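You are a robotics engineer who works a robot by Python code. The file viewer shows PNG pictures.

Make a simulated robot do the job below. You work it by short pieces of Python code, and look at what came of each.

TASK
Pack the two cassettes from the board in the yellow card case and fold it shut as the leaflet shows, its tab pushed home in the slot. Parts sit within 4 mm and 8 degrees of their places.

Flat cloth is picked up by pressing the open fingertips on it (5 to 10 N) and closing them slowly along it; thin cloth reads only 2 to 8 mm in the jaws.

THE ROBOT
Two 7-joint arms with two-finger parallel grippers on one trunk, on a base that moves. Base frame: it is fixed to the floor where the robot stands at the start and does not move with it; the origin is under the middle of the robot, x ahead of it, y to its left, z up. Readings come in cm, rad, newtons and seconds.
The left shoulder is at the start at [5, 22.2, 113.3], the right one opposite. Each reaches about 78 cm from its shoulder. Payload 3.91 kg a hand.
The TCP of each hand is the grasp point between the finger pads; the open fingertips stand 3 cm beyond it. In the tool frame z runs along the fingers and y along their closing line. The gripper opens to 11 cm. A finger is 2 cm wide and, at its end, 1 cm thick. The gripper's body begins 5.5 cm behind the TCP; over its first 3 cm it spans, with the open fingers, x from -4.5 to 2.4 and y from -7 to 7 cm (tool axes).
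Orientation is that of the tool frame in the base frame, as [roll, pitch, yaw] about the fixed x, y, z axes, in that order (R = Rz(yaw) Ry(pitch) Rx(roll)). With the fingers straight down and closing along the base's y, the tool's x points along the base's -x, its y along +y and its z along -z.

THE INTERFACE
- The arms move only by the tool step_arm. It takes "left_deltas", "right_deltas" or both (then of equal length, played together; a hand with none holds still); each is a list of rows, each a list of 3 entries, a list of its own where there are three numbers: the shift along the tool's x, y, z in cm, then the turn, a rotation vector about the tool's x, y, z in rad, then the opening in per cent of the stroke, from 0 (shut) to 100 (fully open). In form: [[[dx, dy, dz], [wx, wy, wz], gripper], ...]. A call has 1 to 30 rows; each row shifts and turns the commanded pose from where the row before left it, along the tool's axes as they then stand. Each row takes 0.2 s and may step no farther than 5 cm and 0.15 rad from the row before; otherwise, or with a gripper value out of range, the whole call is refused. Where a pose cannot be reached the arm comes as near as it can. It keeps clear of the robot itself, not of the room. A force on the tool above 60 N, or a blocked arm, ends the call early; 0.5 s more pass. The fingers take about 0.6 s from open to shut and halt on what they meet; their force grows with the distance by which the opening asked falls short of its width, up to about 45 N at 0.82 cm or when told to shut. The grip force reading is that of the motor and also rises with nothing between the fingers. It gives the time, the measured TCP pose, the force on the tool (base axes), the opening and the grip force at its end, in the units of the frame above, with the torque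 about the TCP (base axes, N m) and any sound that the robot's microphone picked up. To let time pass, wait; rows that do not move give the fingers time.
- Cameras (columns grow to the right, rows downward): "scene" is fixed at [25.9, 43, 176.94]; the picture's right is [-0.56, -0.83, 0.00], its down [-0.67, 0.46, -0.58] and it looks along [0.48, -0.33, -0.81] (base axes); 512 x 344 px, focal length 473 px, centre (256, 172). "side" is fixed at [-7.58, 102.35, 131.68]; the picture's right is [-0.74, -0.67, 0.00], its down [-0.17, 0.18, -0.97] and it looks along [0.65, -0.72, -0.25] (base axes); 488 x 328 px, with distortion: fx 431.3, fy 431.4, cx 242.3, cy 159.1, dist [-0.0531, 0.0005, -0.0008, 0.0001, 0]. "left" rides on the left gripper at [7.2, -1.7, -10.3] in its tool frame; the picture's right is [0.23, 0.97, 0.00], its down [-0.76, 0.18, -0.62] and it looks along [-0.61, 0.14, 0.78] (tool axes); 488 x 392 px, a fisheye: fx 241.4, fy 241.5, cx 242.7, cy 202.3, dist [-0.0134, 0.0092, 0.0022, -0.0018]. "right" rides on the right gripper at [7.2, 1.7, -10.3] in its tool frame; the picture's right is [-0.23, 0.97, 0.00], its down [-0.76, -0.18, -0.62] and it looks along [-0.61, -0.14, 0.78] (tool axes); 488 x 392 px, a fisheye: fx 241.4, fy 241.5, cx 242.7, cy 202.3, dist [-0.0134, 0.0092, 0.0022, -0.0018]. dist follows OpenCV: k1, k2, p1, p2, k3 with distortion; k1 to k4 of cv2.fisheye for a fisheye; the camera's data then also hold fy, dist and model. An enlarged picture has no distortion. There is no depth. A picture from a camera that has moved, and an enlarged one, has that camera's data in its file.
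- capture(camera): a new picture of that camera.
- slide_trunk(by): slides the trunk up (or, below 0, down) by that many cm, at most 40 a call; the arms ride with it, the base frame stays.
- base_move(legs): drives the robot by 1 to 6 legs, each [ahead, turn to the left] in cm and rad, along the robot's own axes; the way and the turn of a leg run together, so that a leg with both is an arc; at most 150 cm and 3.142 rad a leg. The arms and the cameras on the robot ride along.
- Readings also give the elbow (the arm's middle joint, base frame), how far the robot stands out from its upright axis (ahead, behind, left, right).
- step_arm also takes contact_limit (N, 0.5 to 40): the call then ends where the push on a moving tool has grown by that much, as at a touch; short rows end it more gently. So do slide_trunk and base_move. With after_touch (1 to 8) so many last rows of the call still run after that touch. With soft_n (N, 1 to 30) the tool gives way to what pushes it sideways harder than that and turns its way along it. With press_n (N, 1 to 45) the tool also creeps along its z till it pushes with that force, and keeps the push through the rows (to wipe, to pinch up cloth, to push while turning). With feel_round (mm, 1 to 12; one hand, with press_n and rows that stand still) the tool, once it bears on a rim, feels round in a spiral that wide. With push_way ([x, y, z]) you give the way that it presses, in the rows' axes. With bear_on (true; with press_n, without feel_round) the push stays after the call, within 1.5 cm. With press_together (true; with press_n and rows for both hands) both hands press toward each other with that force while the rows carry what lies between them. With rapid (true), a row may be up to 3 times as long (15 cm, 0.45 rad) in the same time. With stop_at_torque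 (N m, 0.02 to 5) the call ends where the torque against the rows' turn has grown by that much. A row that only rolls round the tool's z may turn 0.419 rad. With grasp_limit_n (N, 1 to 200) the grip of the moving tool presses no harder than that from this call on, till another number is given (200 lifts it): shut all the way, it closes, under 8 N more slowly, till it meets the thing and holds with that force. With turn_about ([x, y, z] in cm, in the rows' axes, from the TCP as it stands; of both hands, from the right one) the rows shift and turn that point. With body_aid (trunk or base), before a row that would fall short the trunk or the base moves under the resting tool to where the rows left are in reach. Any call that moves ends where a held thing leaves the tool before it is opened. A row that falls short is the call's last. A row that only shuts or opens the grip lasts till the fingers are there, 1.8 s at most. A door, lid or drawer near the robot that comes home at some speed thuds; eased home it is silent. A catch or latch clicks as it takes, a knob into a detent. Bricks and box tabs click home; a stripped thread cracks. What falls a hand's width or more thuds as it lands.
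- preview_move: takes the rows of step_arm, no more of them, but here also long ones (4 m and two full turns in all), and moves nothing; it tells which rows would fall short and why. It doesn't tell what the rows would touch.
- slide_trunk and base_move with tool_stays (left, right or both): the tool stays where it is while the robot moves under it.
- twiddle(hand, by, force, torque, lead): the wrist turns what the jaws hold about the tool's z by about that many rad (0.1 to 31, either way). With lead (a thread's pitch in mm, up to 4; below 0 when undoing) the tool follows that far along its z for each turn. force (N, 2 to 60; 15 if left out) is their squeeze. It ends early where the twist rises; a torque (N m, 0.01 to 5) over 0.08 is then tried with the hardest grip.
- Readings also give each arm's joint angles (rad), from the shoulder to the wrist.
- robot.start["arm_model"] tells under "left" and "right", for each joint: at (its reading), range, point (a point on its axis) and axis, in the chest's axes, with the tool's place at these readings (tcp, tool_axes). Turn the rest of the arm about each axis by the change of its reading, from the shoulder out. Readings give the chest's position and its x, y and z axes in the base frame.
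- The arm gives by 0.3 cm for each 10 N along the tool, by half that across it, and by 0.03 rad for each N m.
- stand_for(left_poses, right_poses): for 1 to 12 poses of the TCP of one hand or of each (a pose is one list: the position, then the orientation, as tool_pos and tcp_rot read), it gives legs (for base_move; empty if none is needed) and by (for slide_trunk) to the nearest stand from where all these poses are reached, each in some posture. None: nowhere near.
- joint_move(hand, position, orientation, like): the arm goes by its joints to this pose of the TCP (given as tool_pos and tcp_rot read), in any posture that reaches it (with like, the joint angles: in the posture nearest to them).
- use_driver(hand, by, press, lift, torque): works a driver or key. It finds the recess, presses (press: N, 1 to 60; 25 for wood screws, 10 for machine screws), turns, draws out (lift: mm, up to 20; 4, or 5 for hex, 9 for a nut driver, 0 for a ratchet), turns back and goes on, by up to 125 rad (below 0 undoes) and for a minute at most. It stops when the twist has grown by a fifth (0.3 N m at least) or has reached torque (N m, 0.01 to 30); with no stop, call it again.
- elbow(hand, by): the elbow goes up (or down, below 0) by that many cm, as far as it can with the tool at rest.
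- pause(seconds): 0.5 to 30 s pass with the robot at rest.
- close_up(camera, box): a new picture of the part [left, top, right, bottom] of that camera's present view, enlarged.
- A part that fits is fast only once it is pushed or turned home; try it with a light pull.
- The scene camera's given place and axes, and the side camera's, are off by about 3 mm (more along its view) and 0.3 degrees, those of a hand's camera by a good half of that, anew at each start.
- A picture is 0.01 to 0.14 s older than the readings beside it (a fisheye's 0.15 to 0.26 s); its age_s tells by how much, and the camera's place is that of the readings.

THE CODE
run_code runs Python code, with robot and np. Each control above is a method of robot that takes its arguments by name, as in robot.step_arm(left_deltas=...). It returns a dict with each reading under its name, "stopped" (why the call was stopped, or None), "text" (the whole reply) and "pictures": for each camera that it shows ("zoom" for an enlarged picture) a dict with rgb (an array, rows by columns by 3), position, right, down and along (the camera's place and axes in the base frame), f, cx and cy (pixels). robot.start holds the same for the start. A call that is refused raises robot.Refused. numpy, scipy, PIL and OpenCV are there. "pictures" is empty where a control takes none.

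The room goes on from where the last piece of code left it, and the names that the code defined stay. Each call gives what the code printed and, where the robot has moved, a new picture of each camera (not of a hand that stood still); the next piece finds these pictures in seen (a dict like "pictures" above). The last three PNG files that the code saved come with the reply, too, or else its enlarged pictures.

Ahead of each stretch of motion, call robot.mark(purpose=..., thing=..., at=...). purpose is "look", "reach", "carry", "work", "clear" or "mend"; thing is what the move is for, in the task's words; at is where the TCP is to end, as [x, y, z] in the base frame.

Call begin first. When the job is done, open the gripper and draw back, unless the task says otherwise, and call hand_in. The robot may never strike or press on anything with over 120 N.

Request:
begin()

```text
The code runs in /workdir/runs/start0.
time: 0.0
left_tool_pos: [35.88, 18.38, 117.79]
left_tcp_rot: [-3.14, -0.001, 3.141]
left_force: [0.6, 0.0, 1.0]
left_moment: [-0.02, -0.01, 0.01]
left_finger_gap: 11.0
left_finger_force: 0.1
left_joint angles: [2.028, 0.777, -1.323, 1.822, -1.068, 2.011, -1.939]
left_elbow: [24.96, 41.52, 123.84]
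right_tool_pos: [42.5, -46.99, 109.34]
right_tcp_rot: [3.141, 0.002, 3.14]
right_force: [0.1, -0.4, 0.5]
right_moment: [0.0, 0.01, -0.02]
right_finger_gap: 10.99
right_finger_force: 0.1
right_joint angles: [1.957, -0.136, 1.576, 1.396, 1.203, 1.681, 1.864]
right_elbow: [32.54, -20.06, 124.44]
trunk travel left (down, up): [-37.5, 10.7]
robot x, y, heading: [-0.37, 0.11, 0.001]
stands out: [47.1, 29.3, 48.4, 53.9]
chest position: [0.01, 0.01, 113.28]
chest axes: [[1.0, 0.0, 0.0], [0.0, 1.0, 0.0], [0.0, 0.0, 1.0]]
at 0 s; pictures: scene, right, left, side
```

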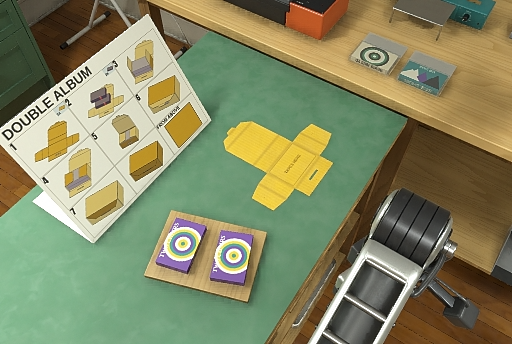

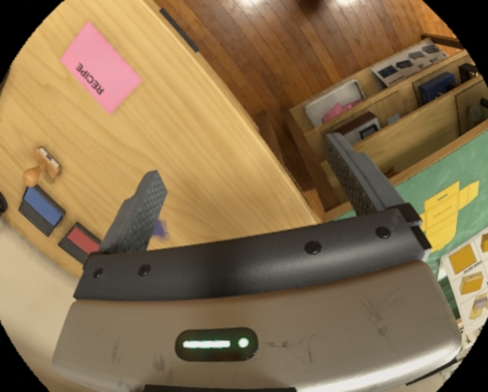

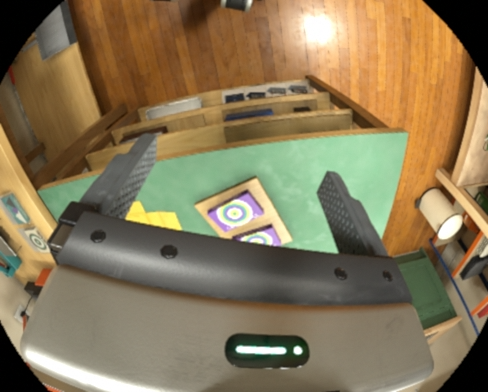

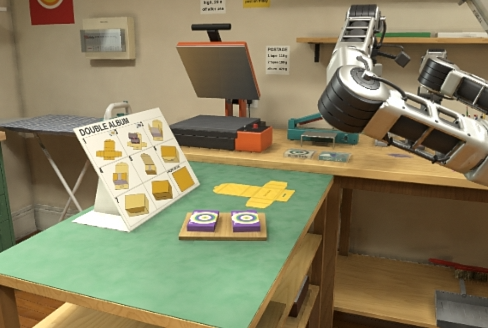

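```python
from PIL import Image
import cv2
print(robot.start.keys())
for k,v in robot.start['pictures'].items():
    print(k,{a:b for a,b in v.items() if a!='rgb'})
r=robot.close_up(camera='scene',box=[0,10,220,245])
z=r['pictures']['zoom']; print({a:b for a,b in z.items() if a!='rgb'}, z['rgb'].shape)
r=robot.close_up(camera='scene',box=[210,105,350,220])
r=robot.close_up(camera='scene',box=[135,200,275,310])
print(robot.start['arm_model'])
```

```text
dict_keys(['stopped', 'text', 'time', 'left_tool_pos', 'left_tcp_rot', 'left_force', 'left_moment', 'left_finger_gap', 'left_finger_force', 'left_joint angles', 'left_elbow', 'right_tool_pos', 'right_tcp_rot', 'right_force', 'right_moment', 'right_finger_gap', 'right_finger_force', 'right_joint angles', 'right_elbow', 'trunk travel left (down, up)', 'robot x, y, heading', 'stands out', 'chest position', 'chest axes', 'pictures', 'arm_model'])
scene {'position': array([ 25.9 ,  43.  , 176.94]), 'right': array([-0.5639, -0.8258,  0.    ]), 'down': array([-0.6728,  0.4594, -0.58  ]), 'along': array([ 0.479 , -0.3271, -0.8146]), 'f': 472.6, 'cx': 256.0, 'cy': 172.0, 'age_s': 0.092}
right {'position': array([ 35.34, -45.22, 119.66]), 'right': array([0.2286, 0.9735, 0.0016]), 'down': array([ 0.7609, -0.1798,  0.6234]), 'along': array([ 0.6072, -0.1413, -0.7819]), 'f': 241.4, 'cx': 242.7, 'cy': 202.3, 'fy': 241.5, 'dist': array([-0.0134,  0.0092,  0.0022, -0.0018]), 'model': 'fisheye', 'age_s': 0.239}
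left {'position': array([ 28.69,  16.66, 128.33]), 'right': array([-2.273e-01,  9.738e-01, -9.000e-04]), 'down': array([0.7616, 0.1783, 0.623 ]), 'along': array([ 0.6068,  0.1409, -0.7823]), 'f': 241.4, 'cx': 242.7, 'cy': 202.3, 'fy': 241.5, 'dist': array([-0.0134,  0.0092,  0.0022, -0.0018]), 'model': 'fisheye', 'age_s': 0.217}
side {'position': array([ -7.58, 102.35, 131.68]), 'right': array([-0.739 , -0.6737,  0.    ]), 'down': array([-0.1678,  0.1841, -0.9685]), 'along': array([ 0.6525, -0.7157, -0.2491]), 'f': 431.3, 'cx': 242.3, 'cy': 159.1, 'fy': 431.4, 'dist': array([-0.0531,  0.0005, -0.0008,  0.0001,  0.    ]), 'model': 'radial', 'age_s': 0.043}
{'position': array([ 25.9 ,  43.  , 176.94]), 'right': array([-0.5639, -0.8258,  0.    ]), 'down': array([-0.6728,  0.4594, -0.58  ]), 'along': array([ 0.479 , -0.3271, -0.8146]), 'f': 691.8, 'cx': 374.7, 'cy': 237.1, 'age_s': 0.092} (344, 512, 3)
{'left': {'at': [2.02895, 0.77615, -1.32244, 1.82177, -1.06832, 2.00992, -1.93854], 'range': [[-1.15192, 2.96706], [-0.40143, 2.56563], [-2.56563, 2.56563], [0.03491, 2.51327], [-2.86234, 2.86234], [-2.00713, 2.00713], [-3.00197, 3.00197]], 'point': [[5.0, 15.78, 0.0], [5.0, 22.22, 0.0], [10.71, 28.48, 2.82], [25.05, 41.69, 10.43], [29.54, 34.92, 15.23], [35.92, 18.39, 23.57], [35.92, 18.39, 18.07]], 'axis': [[0.0, -1.0, 0.0], [-0.4422, 0.0, 0.8969], [-0.6401, -0.7005, -0.3156], [0.5831, -0.1754, -0.7932], [-0.3257, 0.844, -0.4261], [0.9331, 0.3597, -0.0008], [0.0004, 0.0012, 1.0]], 'slides': [False, False, False, False, False, False, False], 'tcp': [35.91, 18.37, 4.57], 'tool_axes': [[-1.0, -0.0001, 0.0004], [-0.0001, 1.0, -0.0012], [-0.0004, -0.0012, -1.0]]}, 'right': {'at': [1.95582, -0.13701, 1.57656, 1.39609, 1.20253, 1.68075, 1.86314], 'range': [[-1.15192, 2.96706], [-0.40143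, 2.56563], [-2.56563, 2.56563], [0.03491, 2.51327], [-2.86234, 2.86234], [-2.00713, 2.00713], [-3.00197, 3.00197]], 'point': [[5.0, -15.78, 0.0], [5.0, -22.22, 0.0], [13.2, -21.0, 3.32], [32.58, -20.14, 11.16], [36.98, -28.3, 12.89], [42.59, -46.94, 15.05], [42.59, -46.94, 9.55]], 'axis': [[0.0, -1.0, 0.0], [0.3756, 0.0, -0.9268], [0.9181, 0.1366, 0.372], [0.3748, 0.0057, -0.9271], [0.2863, -0.9518, 0.1099], [0.9576, 0.2882, 0.0006], [0.0006, 0.0, -1.0]], 'slides': [False, False, False, False, False, False, False], 'tcp': [42.6, -46.94, -3.95], 'tool_axes': [[-1.0, 0.0001, -0.0006], [0.0001, 1.0, 0.0], [0.0006, 0.0, -1.0]]}}
at 0 s; pictures: 002_zoom.png, 003_zoom.png, 004_zoom.png
```

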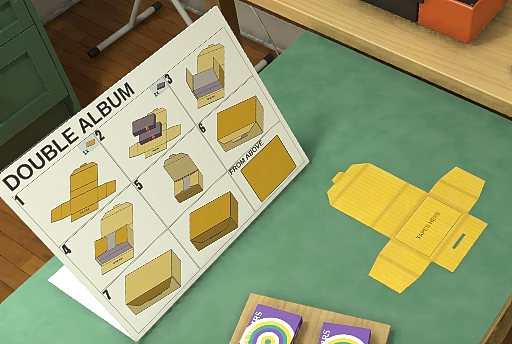

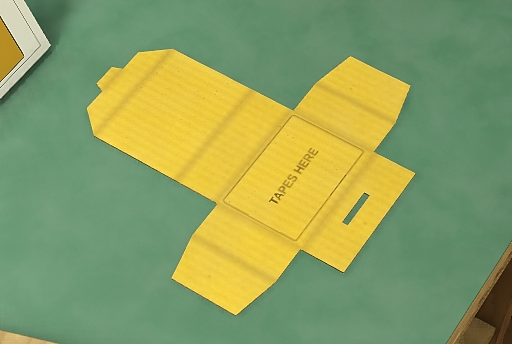

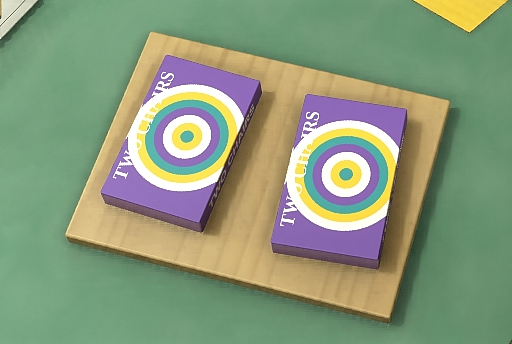

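```python
def zoom(cam,box):
    r=robot.close_up(camera=cam,box=box)
    return r['pictures']['zoom']
Z={}
Z['a']=zoom('scene',[5,70,130,175])
Z['b']=zoom('scene',[80,30,200,130])
Z['c']=zoom('scene',[45,105,180,235])
```

```text
at 0 s; pictures: 005_zoom.png, 006_zoom.png, 007_zoom.png
```

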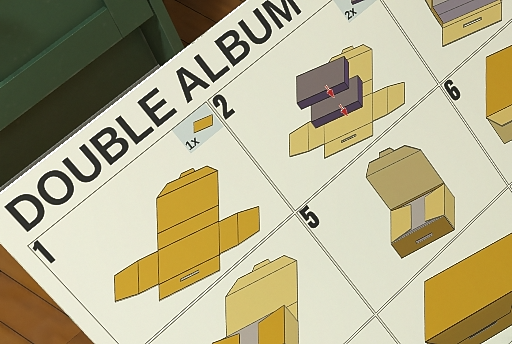

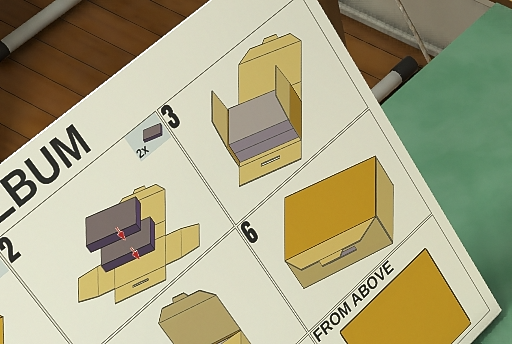

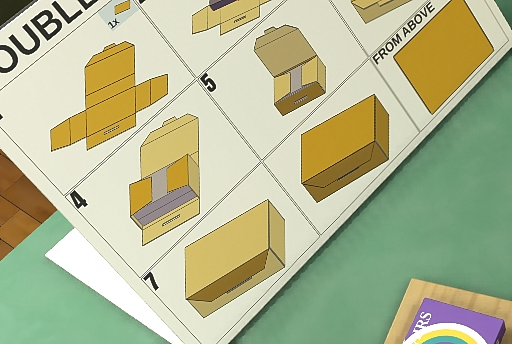

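```python
def zc(cam,cx,cy,w):
    W,H={'scene':(512,344),'side':(488,328)}.get(cam,(488,392))
    h=w*H/W
    return zoom(cam,[cx-w/2,cy-h/2,cx+w/2,cy+h/2])
def tile(ims,name,cols=2,s=1.5):
    ims=[cv2.resize(i,None,fx=s,fy=s,interpolation=cv2.INTER_CUBIC) for i in ims]
    while len(ims)%cols: ims.append(np.zeros_like(ims[0]))
    a=np.vstack([np.hstack(ims[i:i+cols]) for i in range(0,len(ims),cols)])
    Image.fromarray(a).save(name)
cs=[(57,142),(104,100),(141,62),(77,175),(124,131),(164,94),(104,203),(146,162)]
ims=[zc('scene',x,y,84)['rgb'] for x,y in cs]
tile(ims[:4],'l1.png');tile(ims[4:],'l2.png')
```

```text
at 0 s; pictures: l1.png, l2.png
```

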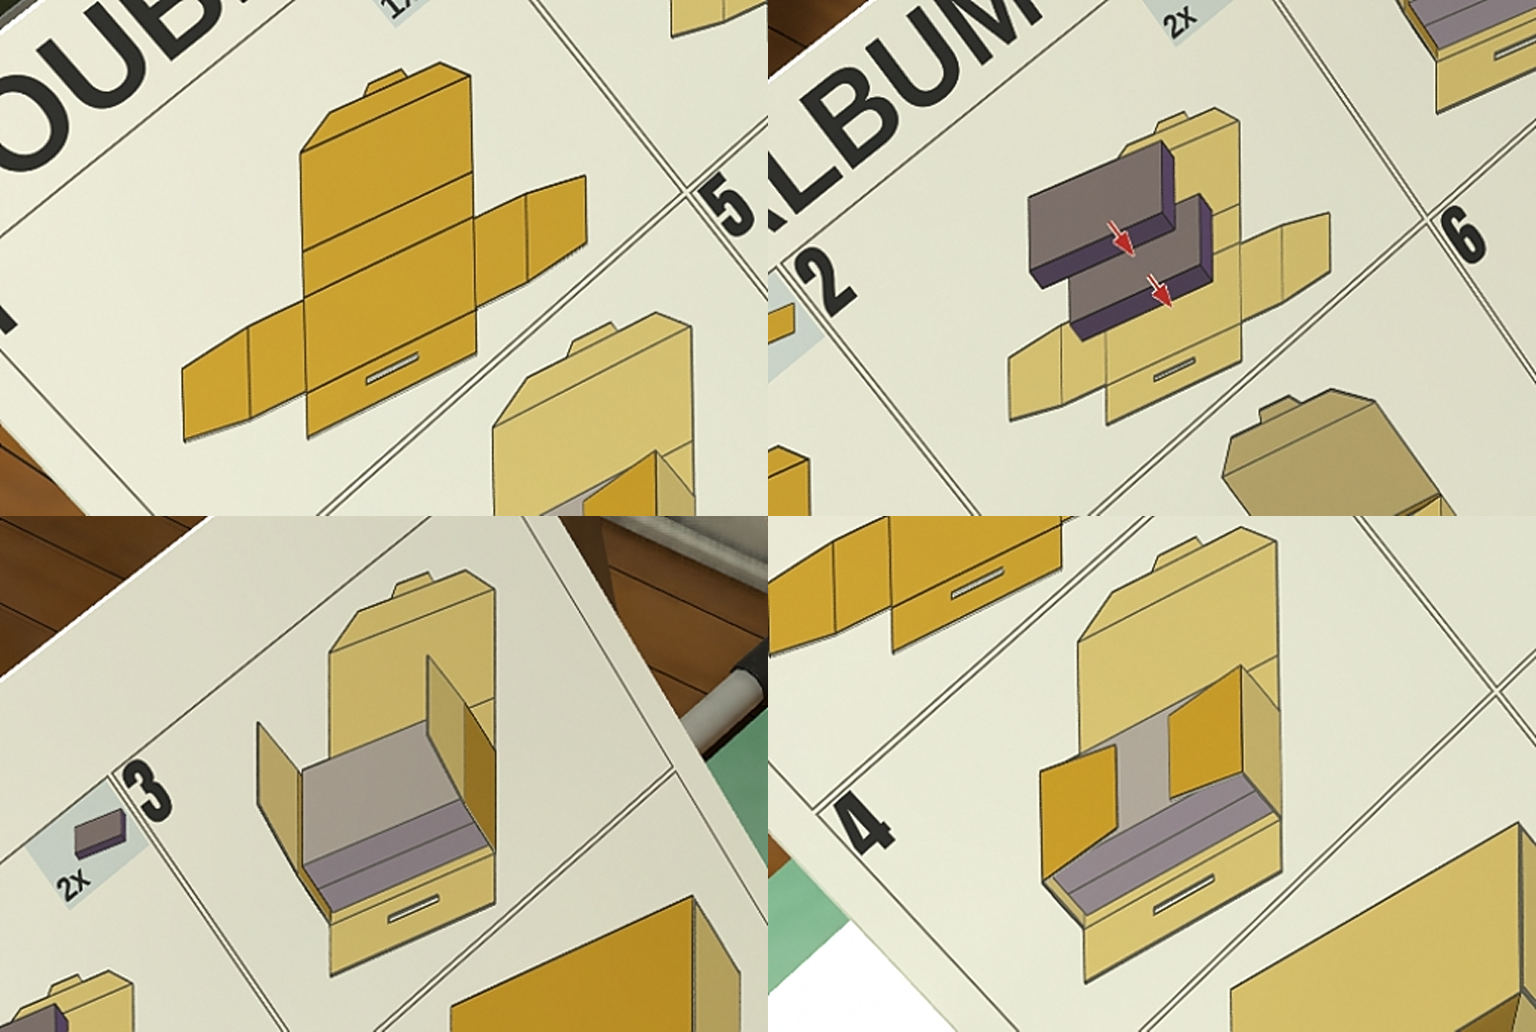

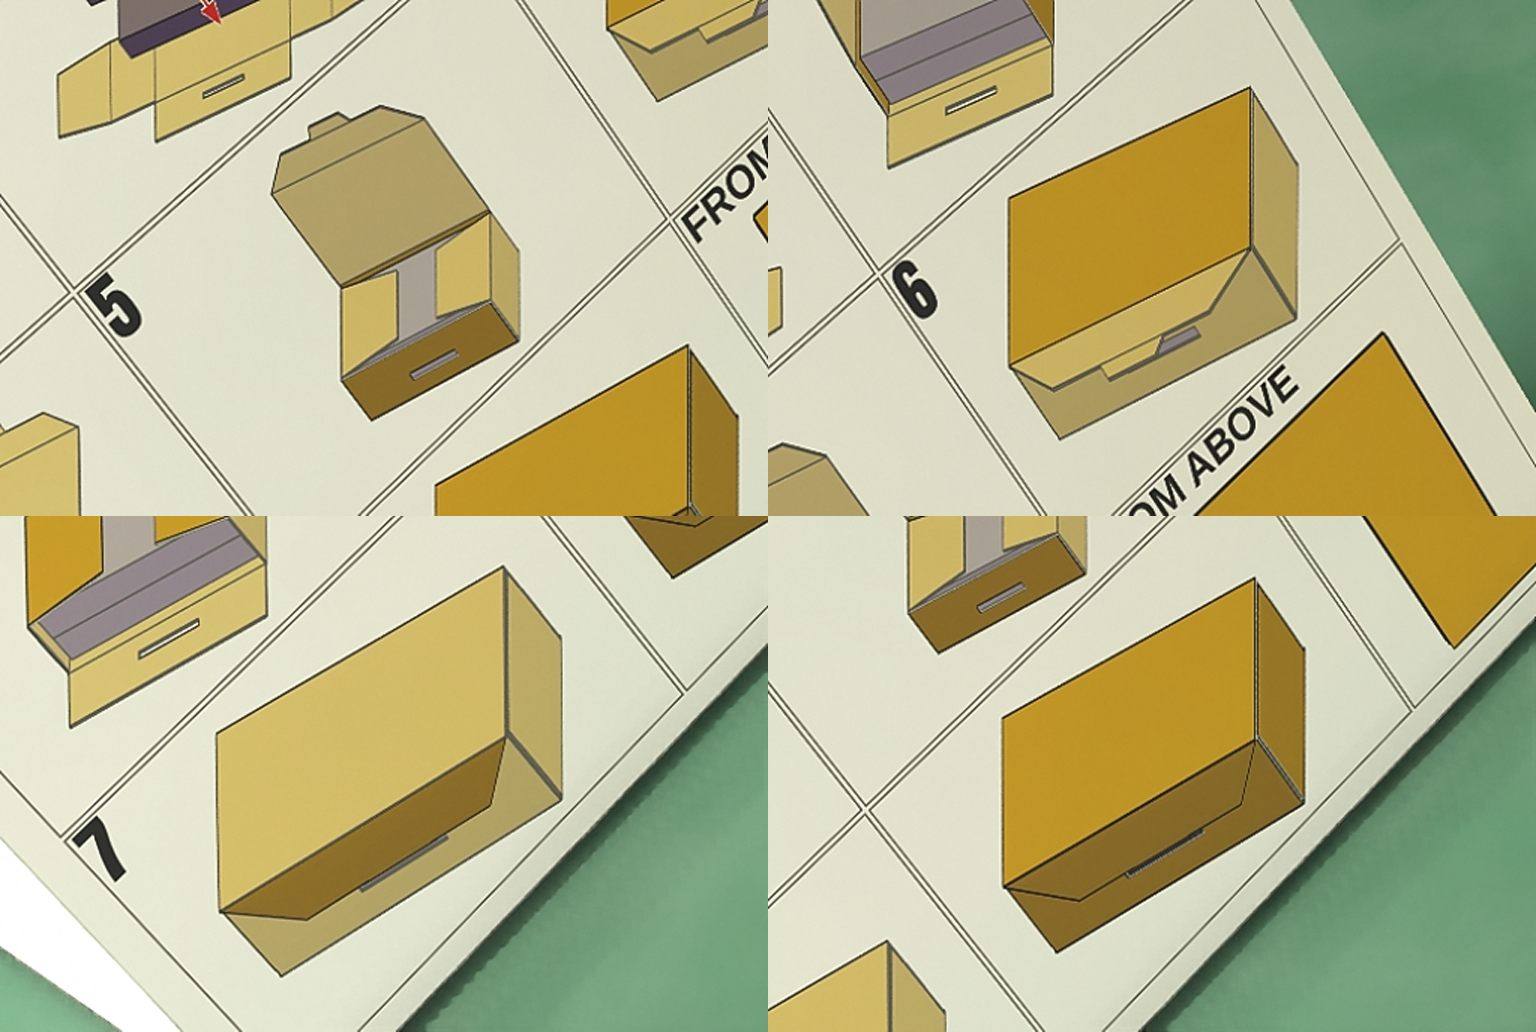

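```python
def save(p,name,s=2,grid=0):
    im=cv2.resize(p['rgb'] if isinstance(p,dict) else p,None,fx=s,fy=s,interpolation=cv2.INTER_CUBIC)
    Image.fromarray(im).save(name)
Z['s1']=zc('scene',278,165,140)
Z['d1']=zc('side',255,194,90)
Z['d2']=zc('side',224,222,100)
save(Z['s1'],'a.png',3);save(Z['d1'],'b.png',3);save(Z['d2'],'c.png',3)
```

```text
at 0 s; pictures: a.png, b.png, c.png
```

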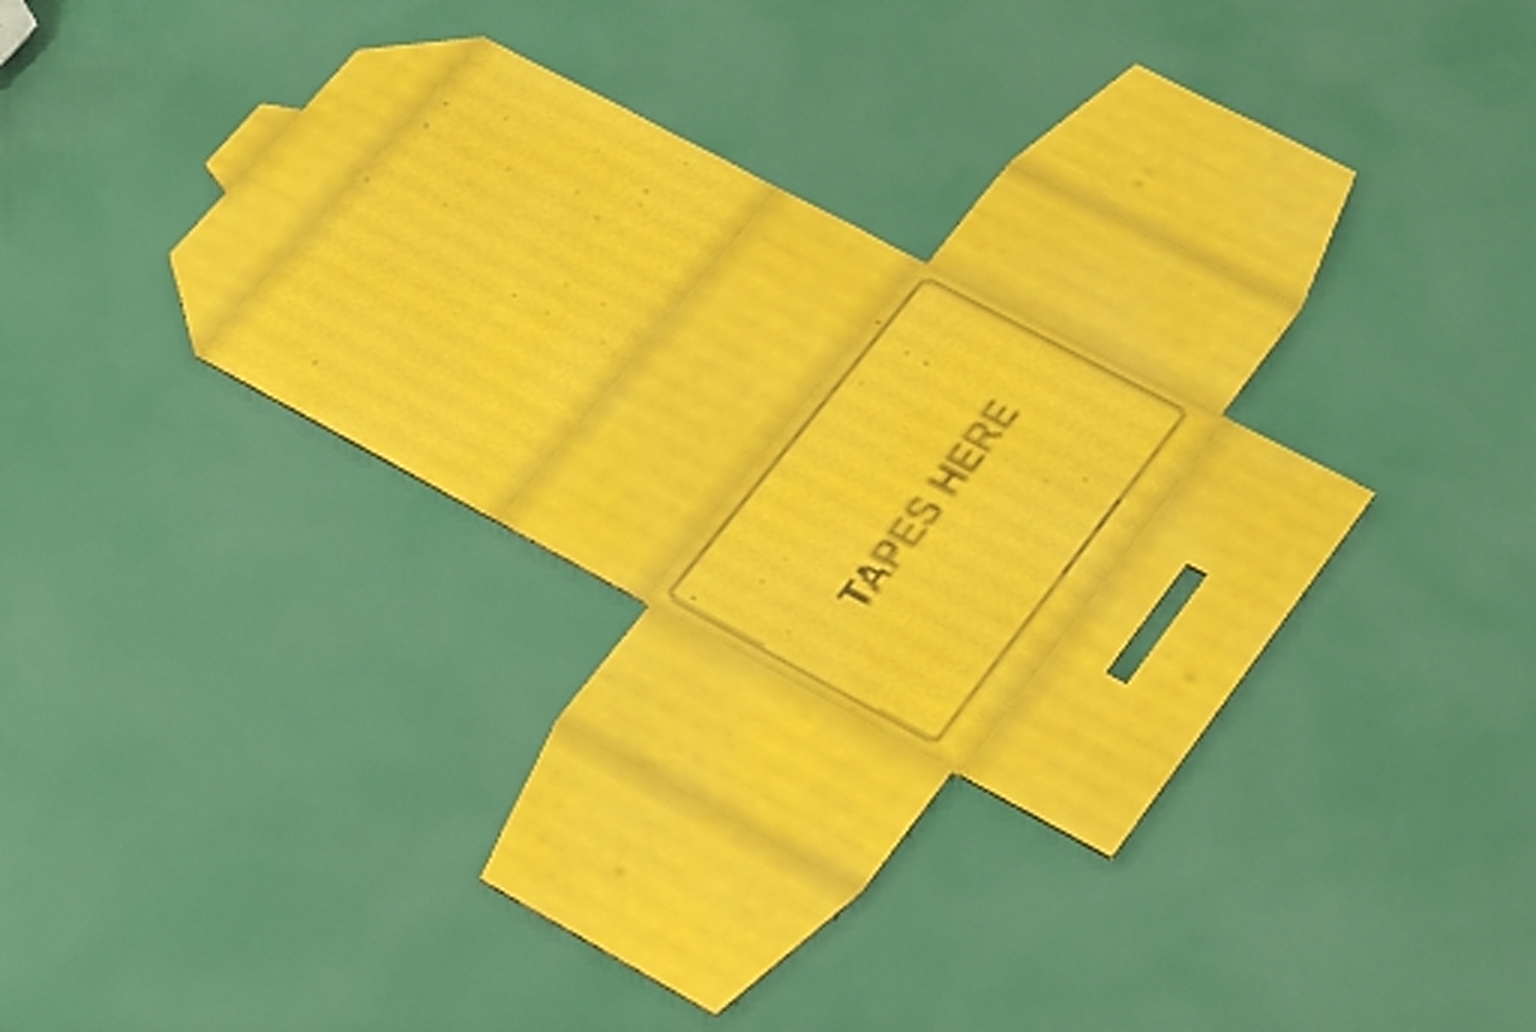

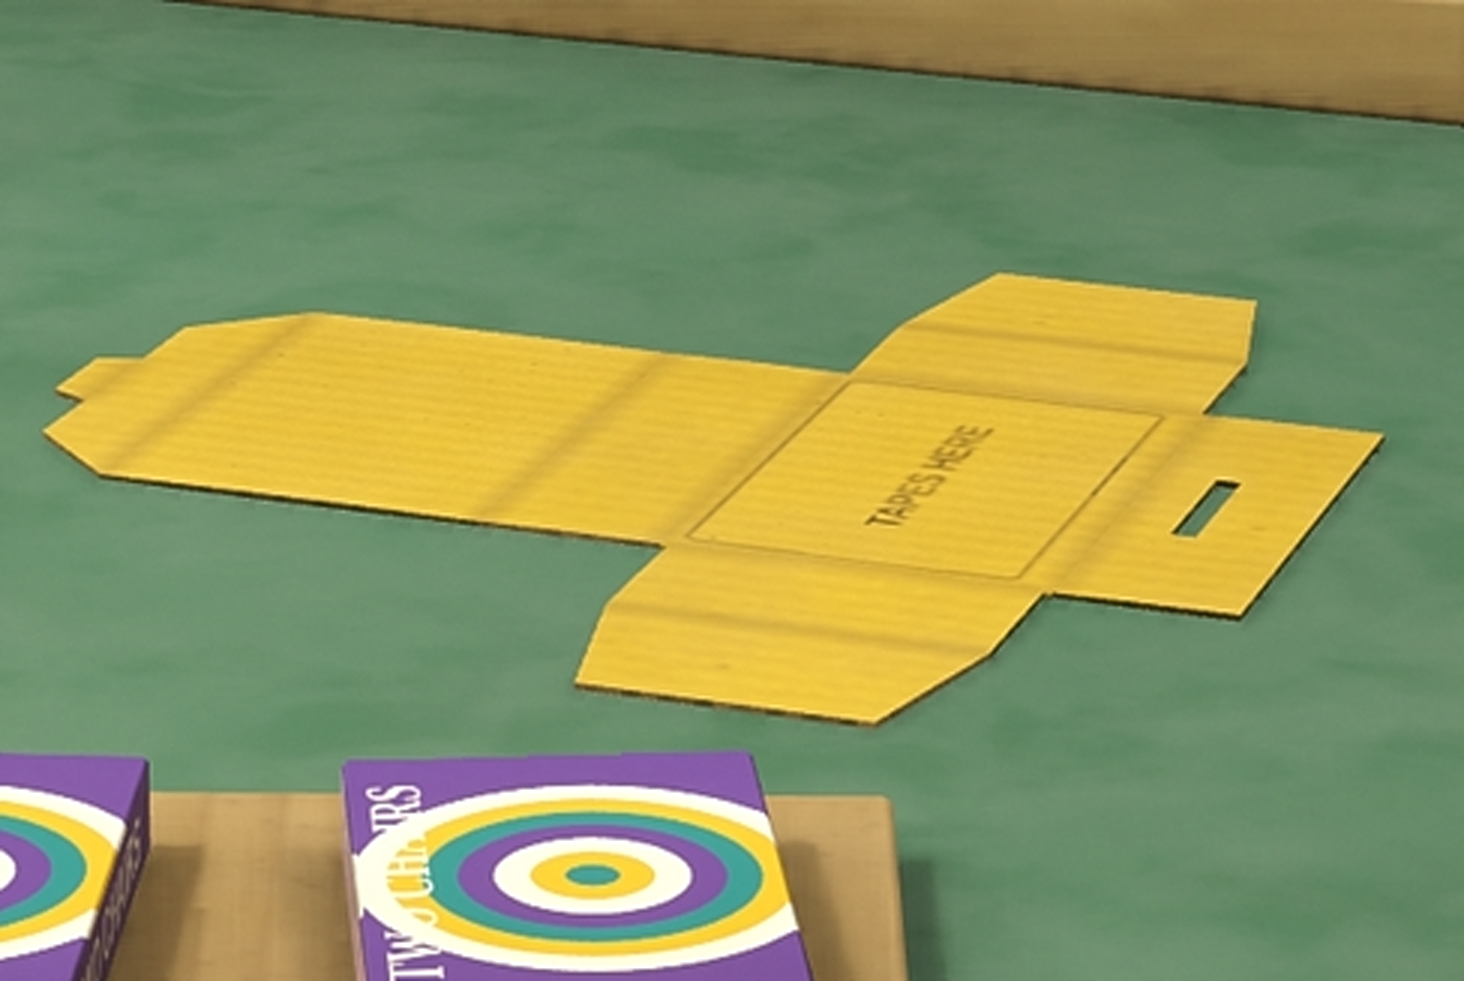

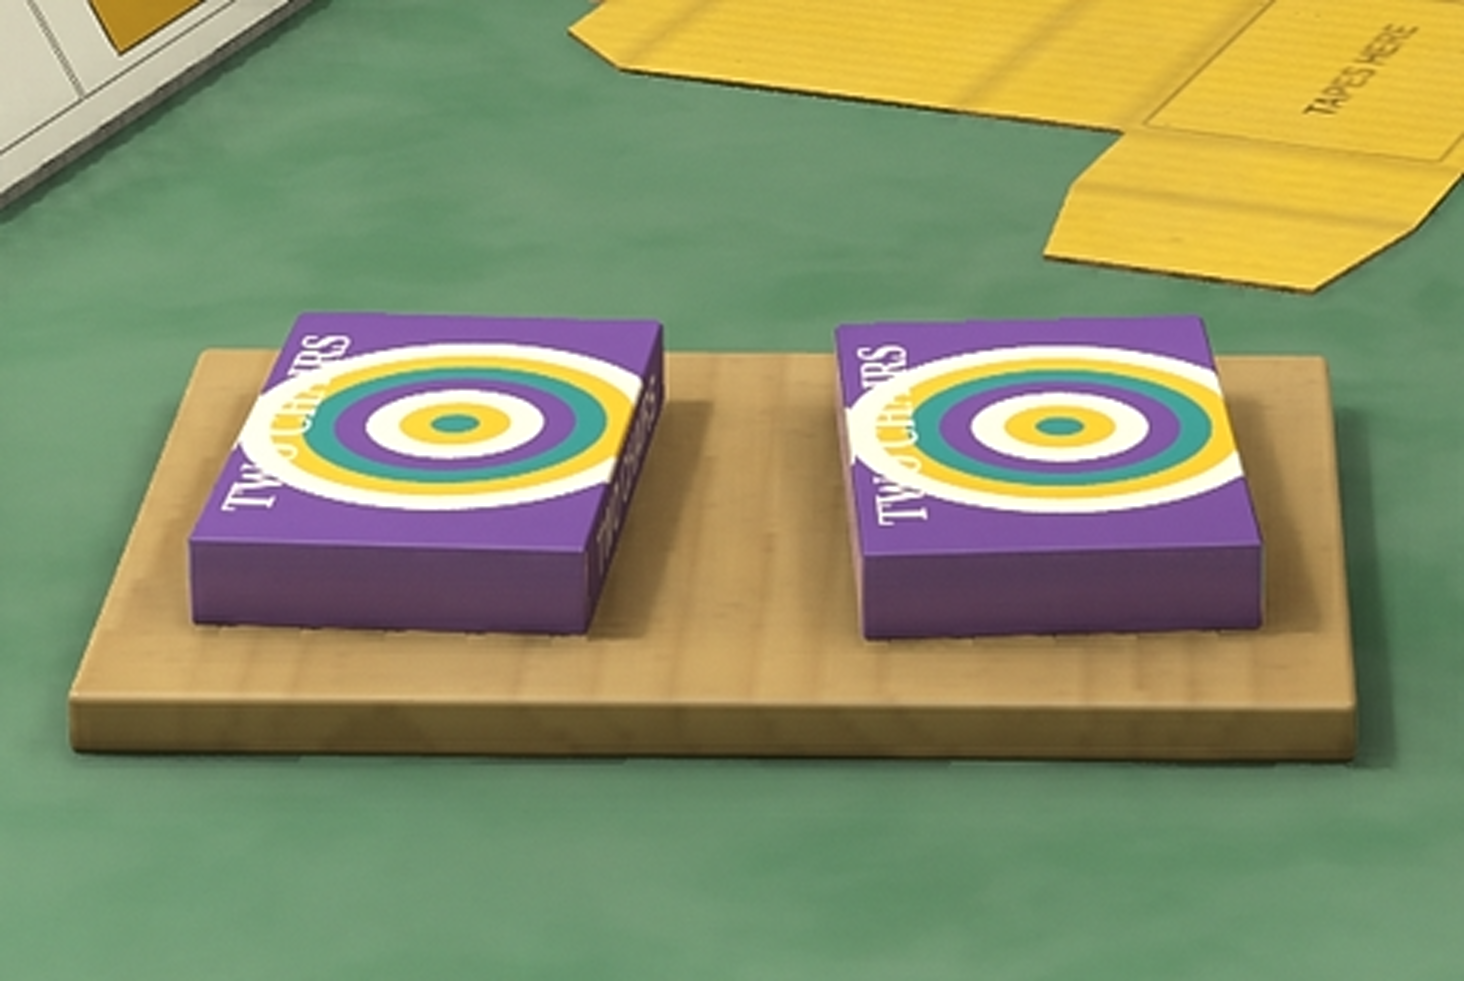

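```python
np.set_printoptions(precision=2,suppress=True,linewidth=150)
def ray(p,u,v,s=1):
    # u,v continuous coords (pixel edge convention) in picture scaled by s
    u=u/s; v=v/s
    fx=p['f']; fy=p.get('fy',fx)
    x=(u-p['cx'])/fx; y=(v-p['cy'])/fy
    m=p.get('model')
    if m=='fisheye':
        q=cv2.fisheye.undistortPoints(np.array([[[x,y]]],float),np.eye(3),np.array(p['dist'],float)); x,y=q[0,0]
    elif m=='radial':
        q=cv2.undistortPoints(np.array([[[x,y]]],float),np.eye(3),np.array(p['dist'],float)); x,y=q[0,0]
    d=np.array(p['along'])+x*np.array(p['right'])+y*np.array(p['down'])
    return np.array(p['position'],float),d/np.linalg.norm(d)
def onz(p,u,v,z,s=1):
    o,d=ray(p,u,v,s); return o+d*(z-o[2])/d[2]
def tri(*rays):
    A=np.zeros((3,3));b=np.zeros(3)
    for o,d in rays:
        M=np.eye(3)-np.outer(d,d);A+=M;b+=M@o
    x=np.linalg.solve(A,b)
    return x,max(np.linalg.norm(np.cross(x-o,d)) for o,d in rays)
def proj(p,X,s=1):
    X=np.atleast_2d(np.array(X,float))-p['position']
    c=np.stack([X@p['right'],X@p['down'],X@p['along']],1)
    m=p.get('model')
    if m=='fisheye':
        r=np.hypot(c[:,0],c[:,1]);th=np.arctan2(r,c[:,2]);k=p['dist']
        td=th*(1+k[0]*th**2+k[1]*th**4+k[2]*th**6+k[3]*th**8)
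        xy=c[:,:2]*(td/np.maximum(r,1e-9))[:,None]
    else:
        xy=c[:,:2]/c[:,2:]
        if m=='radial':
            k=p['dist'];r2=(xy**2).sum(1);xy=xy*(1+k[0]*r2+k[1]*r2**2)[:,None]
    return np.stack([p['cx']+p['f']*xy[:,0],p['cy']+p.get('fy',p['f'])*xy[:,1]],1)*s
pairs={'tabR':((261,103),(96,358)),'tabL':((206,164),(55,388)),'flapR':((358,49),(185,327)),'flapL':((170,255),(43,430)),
'lidR':((485,36),(311,312)),'lidL':((196,355),(101,473)),'bR':((927,263),(851,373)),'bL':((648,604),(665,545)),
'dRb':((1136,64),(999,272)),'dRf':((1357,173),(1257,300)),'fR':((1224,413),(1206,413)),'fwR':((1375,493),(1384,434)),'fwL':((1112,856),(1240,614)),
'fL':((953,772),(1045,593)),'dLf':((716,1014),(875,721)),'dLb':((481,878),(575,684)),'wLb':((555,722),(608,605)),'wLf':((864,887),(992,654))}
BP={}
for k,(a,b) in pairs.items():
    x,e=tri(ray(Z['s1'],*a,3),ray(Z['d1'],*b,3));BP[k]=x;print(k,x,round(e,2))
Z['s2']=zc('scene',206,255,140);save(Z['s2'],'a.png',3)
Z['l']=zc('left',235,215,130);save(Z['l'],'b.png',2)
Z['r']=zc('right',440,220,90);save(Z['r'],'c.png',2)
```

```text
tabR [94.67  3.59 85.61] 0.09
tabL [93.81  5.64 85.63] 0.08
flapR [94.77  0.83 85.63] 0.08
flapL [91.98  7.75 85.64] 0.08
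lidR [93.5  -1.83 85.6 ] 0.14
lidL [89.22  8.79 85.61] 0.07
bR [82.07 -6.27 85.68] 0.05
bL [77.94  4.36 85.61] 0.07
dRb [ 84.08 -13.82  85.75] 0.08
dRf [ 78.6  -15.93  85.78] 0.08
fR [74.91 -9.13 85.7 ] 0.04
fwR [ 71.33 -10.45  85.72] 0.06
fwL [67.15  0.1  85.69] 0.04
fL [70.72  1.54 85.63] 0.04
dLf [68.69  9.13 85.68] 0.04
dLb [74.17 11.23 85.59] 0.04
wLb [76.48  7.75 85.65] 0.02
wLf [69.48  4.77 85.58] 0.02
at 0 s; pictures: a.png, b.png, c.png
```

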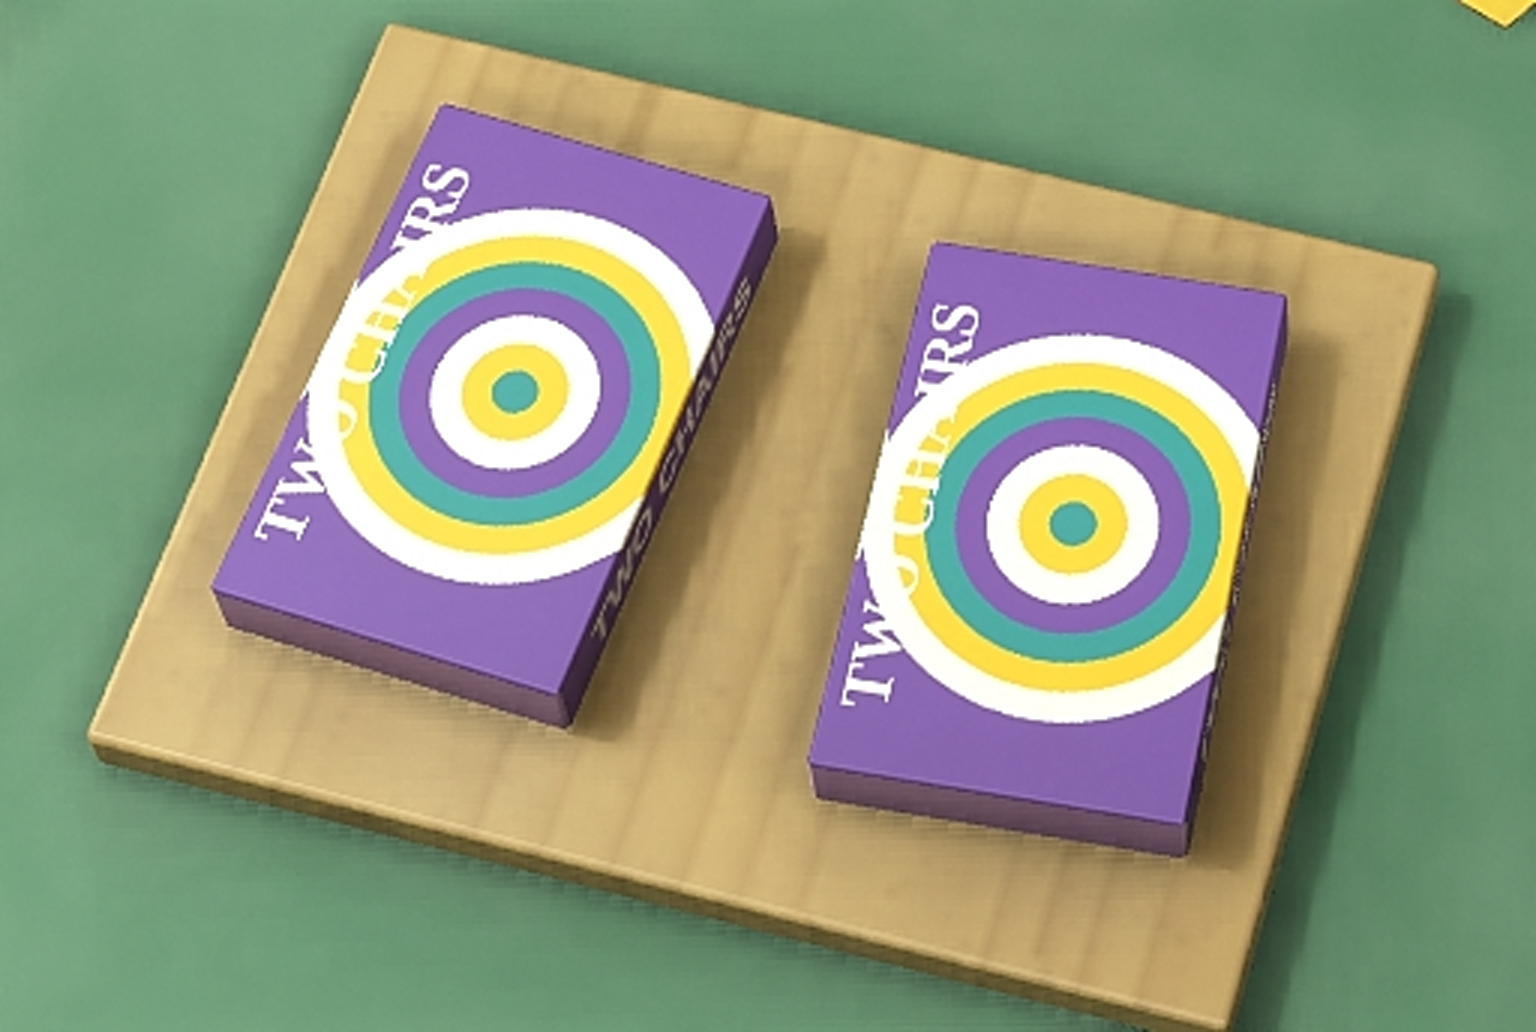

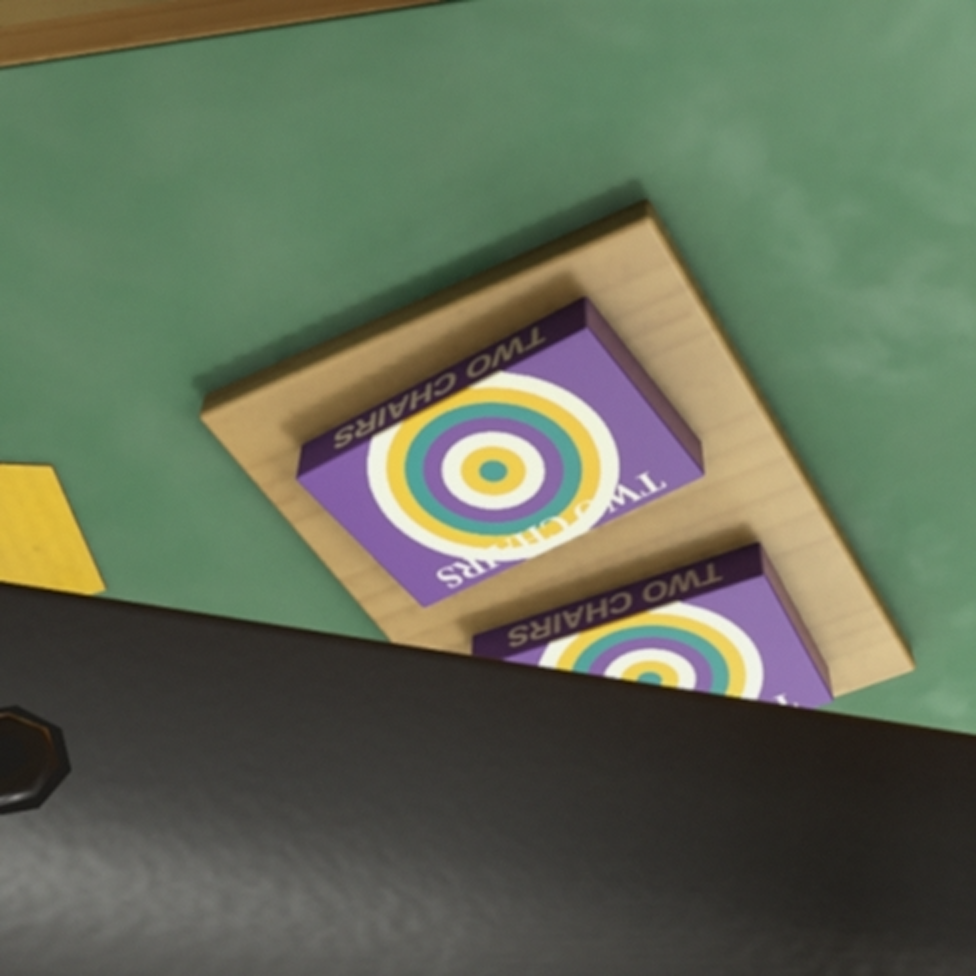

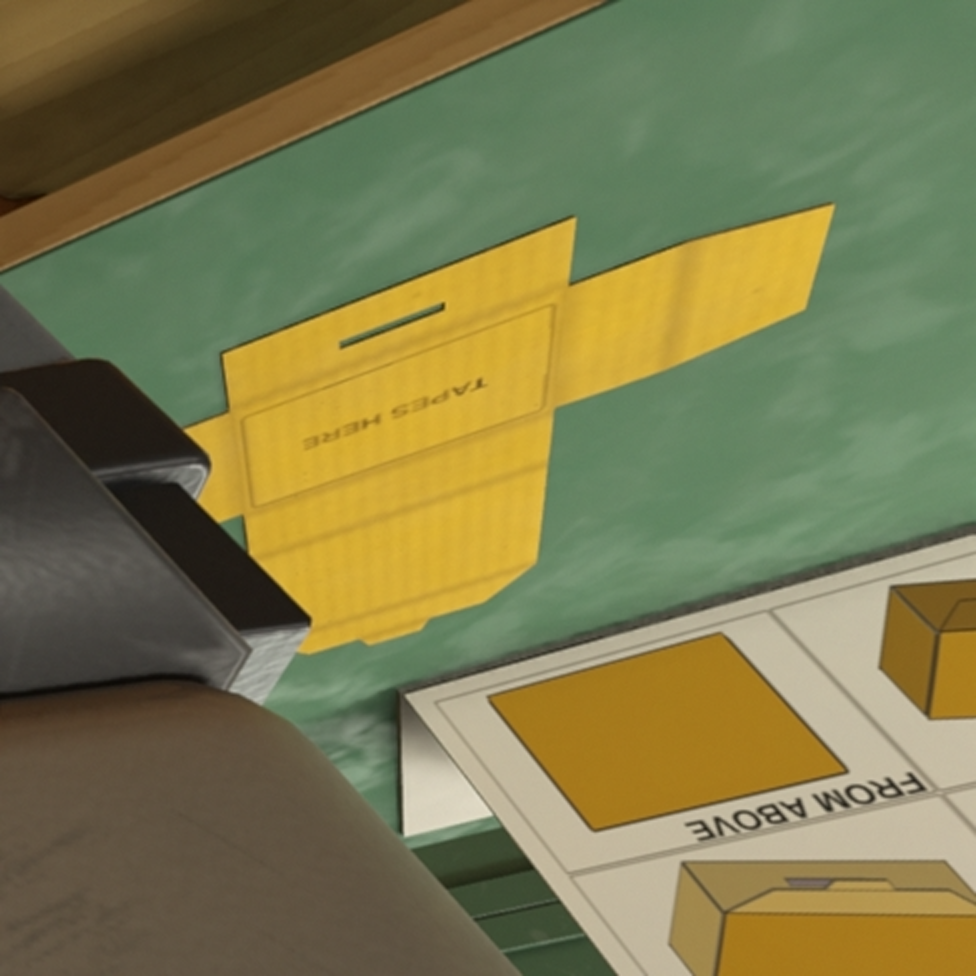

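```python
cp={'A1':((443,103),(300,313),None),'A2':((771,196),(662,323),None),'A3':((559,695),(584,551),None),'A4':((211,588),(189,541),None),
'B1':((933,241),(835,325),(425,606)),'B2':((1286,295),(1201,316),(297,477)),'B3':((1186,822),(1261,544),(586,330)),'B4':((808,761),(862,555),(705,472)),
'bd1':((389,24),(200,350),None),'bd2':((1438,266),(1326,356),(201,415)),'bd4':((88,737),(69,697),(914,669))}
CP={}
for k,(a,b,c) in cp.items():
    x,e=tri(ray(Z['s2'],*a,3),ray(Z['d2'],*b,3));CP[k]=x;print(k,x,round(e,2))
    if c: 
        print('   left:',onz(Z['l'],*c,x[2],2), tri(ray(Z['s2'],*a,3),ray(Z['d2'],*b,3),ray(Z['l'],*c,2)))
for k,c in {'fwL':(576,217),'fwR':(221,353),'dLf':(834,204),'dLb':(806,309),'lidL':(537,564)}.items():
    print(k,BP[k],onz(Z['r'],*c,BP[k][2],2),tri(ray(Z['s1'],*pairs[k][0],3),ray(Z['r'],*c,2)))
for n in 'AB':
    P=np.array([CP[n+str(i)] for i in (1,2,3,4)])
    l=(P[3]-P[0]+P[2]-P[1])/2; w=(P[0]-P[1]+P[3]-P[2])/2
    print(n,P.mean(0),np.linalg.norm(l),np.linalg.norm(w),np.degrees(np.arctan2(l[1],l[0]))-90,np.degrees(np.arctan2(w[1],w[0])))
zt=85.65
P={k:onz(Z['s1'],*a,zt,3) for k,(a,b) in pairs.items()}
for k,a in {'slot1':(1189,563),'slot2':(1208,574),'slot3':(1126,684),'slot4':(1106,672),'tabrR':(302,109),'tabrL':(226,192),'wRb':(1012,161),'wRf':(1301,309),'o1':(925,276),'o2':(1188,410),'o3':(937,743),'o4':(667,596),'c_lid':(640,351),'c_lid2':(770,195),'c_flap':(345,195),'c_tab':(266,152),'c_back':(785,428),'c_front':(1095,593),'c_sR':(1080,335),'c_sL':(800,692),'c_dR':(1150,233),'c_dL':(705,803)}.items(): P[k]=onz(Z['s1'],*a,zt,3)
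u=(P['lidR']-P['fwR']+P['lidL']-P['fwL']);u/=np.linalg.norm(u);v=np.cross([0,0,1],u)
C0=(P['bR']+P['bL']+P['fR']+P['fL'])/4
print(C0,np.degrees(np.arctan2(u[1],u[0])))
for k,x in P.items(): print(k,np.array([(x-C0)@u,(x-C0)@v]))
S=robot.start['pictures']
print('table')
for a in [(407,117),(268,343),(211,32),(0,215)]: print(onz(S['scene'],*a,85.5))
for a in [(333,176),(250,327),(0,275),(0,254),(170,327)]: print(onz(S['side'],*a,85.5))
for a in [(407,133),(38,190)]: print(onz(S['left'],*a,85.5))
print('leaflet')
for a in [(212,121),(94,243),(33,201)]: print(onz(S['scene'],*a,85.5))
print(tri(ray(S['scene'],149,14),ray(S['side'],159,108)))
```

```text
A1 [77.87 28.36 88.24] 0.04
A2 [72.42 24.09 88.25] 0.02
A3 [65.71 32.61 88.24] 0.02
A4 [71.2  36.87 88.19] 0.01
B1 [69.8  22.04 88.3 ] 0.04
   left: [69.6  21.97 88.3 ] (array([69.8 , 22.01, 88.23]), np.float64(0.08991285368859289))
B2 [64.96 17.06 88.32] 0.02
   left: [64.88 17.05 88.32] (array([64.95, 17.06, 88.31]), np.float64(0.0338313378473201))
B3 [57.2  24.5  88.26] 0.03
   left: [57.38 24.43 88.26] (array([57.27, 24.45, 88.25]), np.float64(0.09759053940621346))
B4 [62.03 29.5  88.25] 0.01
   left: [61.86 29.34 88.25] (array([62.05, 29.44, 88.15]), np.float64(0.09494507625596044))
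bd1 [81.12 28.11 86.54] 0.07
bd2 [64.55 13.76 86.65] 0.03
   left: [64.5  13.78 86.65] (array([64.54, 13.77, 86.65]), np.float64(0.03683645084083689))
bd4 [70.7  40.02 86.47] 0.03
   left: [70.63 39.83 86.47] (array([70.77, 39.96, 86.37]), np.float64(0.06628755437636731))
fwL [67.15  0.1  85.69] [66.92 -1.2  85.69] (array([67.51, -0.29, 84.97]), np.float64(0.06790091251013128))
fwR [ 71.33 -10.45  85.72] [ 70.9  -11.65  85.72] (array([ 71.66, -10.92,  84.99]), np.float64(0.013642205709644565))
dLf [68.69  9.13 85.68] [68.45  7.59 85.68] (array([69.12,  8.79, 84.88]), np.float64(0.07970288120706785))
dLb [74.17 11.23 85.59] [73.86  9.88 85.59] (array([74.55, 10.95, 84.91]), np.float64(0.05472345112558023))
lidL [89.22  8.79 85.61] [88.59  7.42 85.61] (array([89.65,  8.48, 84.92]), np.float64(0.013854666734309545))
A [71.8  30.48 88.23] 10.826644919819785 6.939155602547378 38.16558451234425 37.96568714130528
B [63.5  23.27 88.28] 10.759121000012547 6.947833577070018 46.15991965176718 45.92160586777111
[76.37 -2.41 85.65] 21.51132068503696
tabR [19.11 -1.11]
tabL [19.08  1.09]
flapR [18.21 -3.73]
flapL [18.16  3.72]
lidR [15.98 -5.73]
lidL [15.97  5.71]
bR [ 3.84 -5.72]
bL [3.86 5.73]
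dRb [  2.94 -13.54]
dRf [ -2.93 -13.52]
fR [-3.85 -5.77]
fwR [-7.68 -5.7 ]
fwL [-7.7   5.68]
fL [-3.85  5.75]
dLf [-2.94 13.53]
dLb [ 2.89 13.52]
wLb [3.8  9.41]
wLf [-3.82  9.23]
slot1 [-5.26 -1.77]
slot2 [-5.74 -1.75]
slot3 [-5.74  1.75]
slot4 [-5.22  1.72]
tabrR [18.22 -1.5 ]
tabrL [18.2   1.51]
wRb [ 3.81 -9.38]
wRf [-3.82 -9.3 ]
o1 [ 3.68 -5.37]
o2 [-3.15 -5.39]
o3 [-3.19  5.31]
o4 [3.64 5.33]
c_lid [7.82 0.04]
c_lid2 [ 7.86 -5.4 ]
c_flap [15.9   0.05]
c_tab [18.15  0.02]
c_back [3.98 0.05]
c_front [-3.97  0.07]
c_sR [-0.08 -5.87]
c_sL [-0.09  5.83]
c_dR [ 0.11 -9.31]
c_dL [0.05 9.34]
table
[ 72.06 -35.87  85.5 ]
[45.65 26.77 85.5 ]
[130.03 -11.71  85.5 ]
[102.15  60.08  85.5 ]
[ 71.24 -34.42  85.5 ]
[34.48 54.26 85.5 ]
[84.77 77.44 85.5 ]
[95.15 73.88 85.5 ]
[44.58 63.57 85.5 ]
[34.81 55.01 85.5 ]
[ 71.02 -34.56  85.5 ]
leaflet
[99.36  6.55 85.5 ]
[83.82 45.53 85.5 ]
[101.59  52.76  85.5 ]
(array([113.39,  12.19, 111.73]), np.float64(0.10018450217981514))
at 0 s; pictures: none, as the robot has not moved
```

```python
a=zc('left',135,170,110);b=zc('left',345,205,110)
tile([a['rgb'],b['rgb']],'a.png',2,1.5)
a=zc('side',258,204,36);b=zc('side',222,190,30);c=zc('side',285,196,30);d=zc('side',440,110,96)
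print([x['rgb'].shape for x in (a,b,c,d)])
tile([a['rgb'],b['rgb'],c['rgb'],d['rgb']],'b.png',2,1.5)
save(zc('scene',420,265,180),'c.png',2)
```

```text
[(327, 488, 3), (327, 488, 3), (327, 488, 3), (327, 488, 3)]
at 0 s; pictures: a.png, b.png, c.png
```

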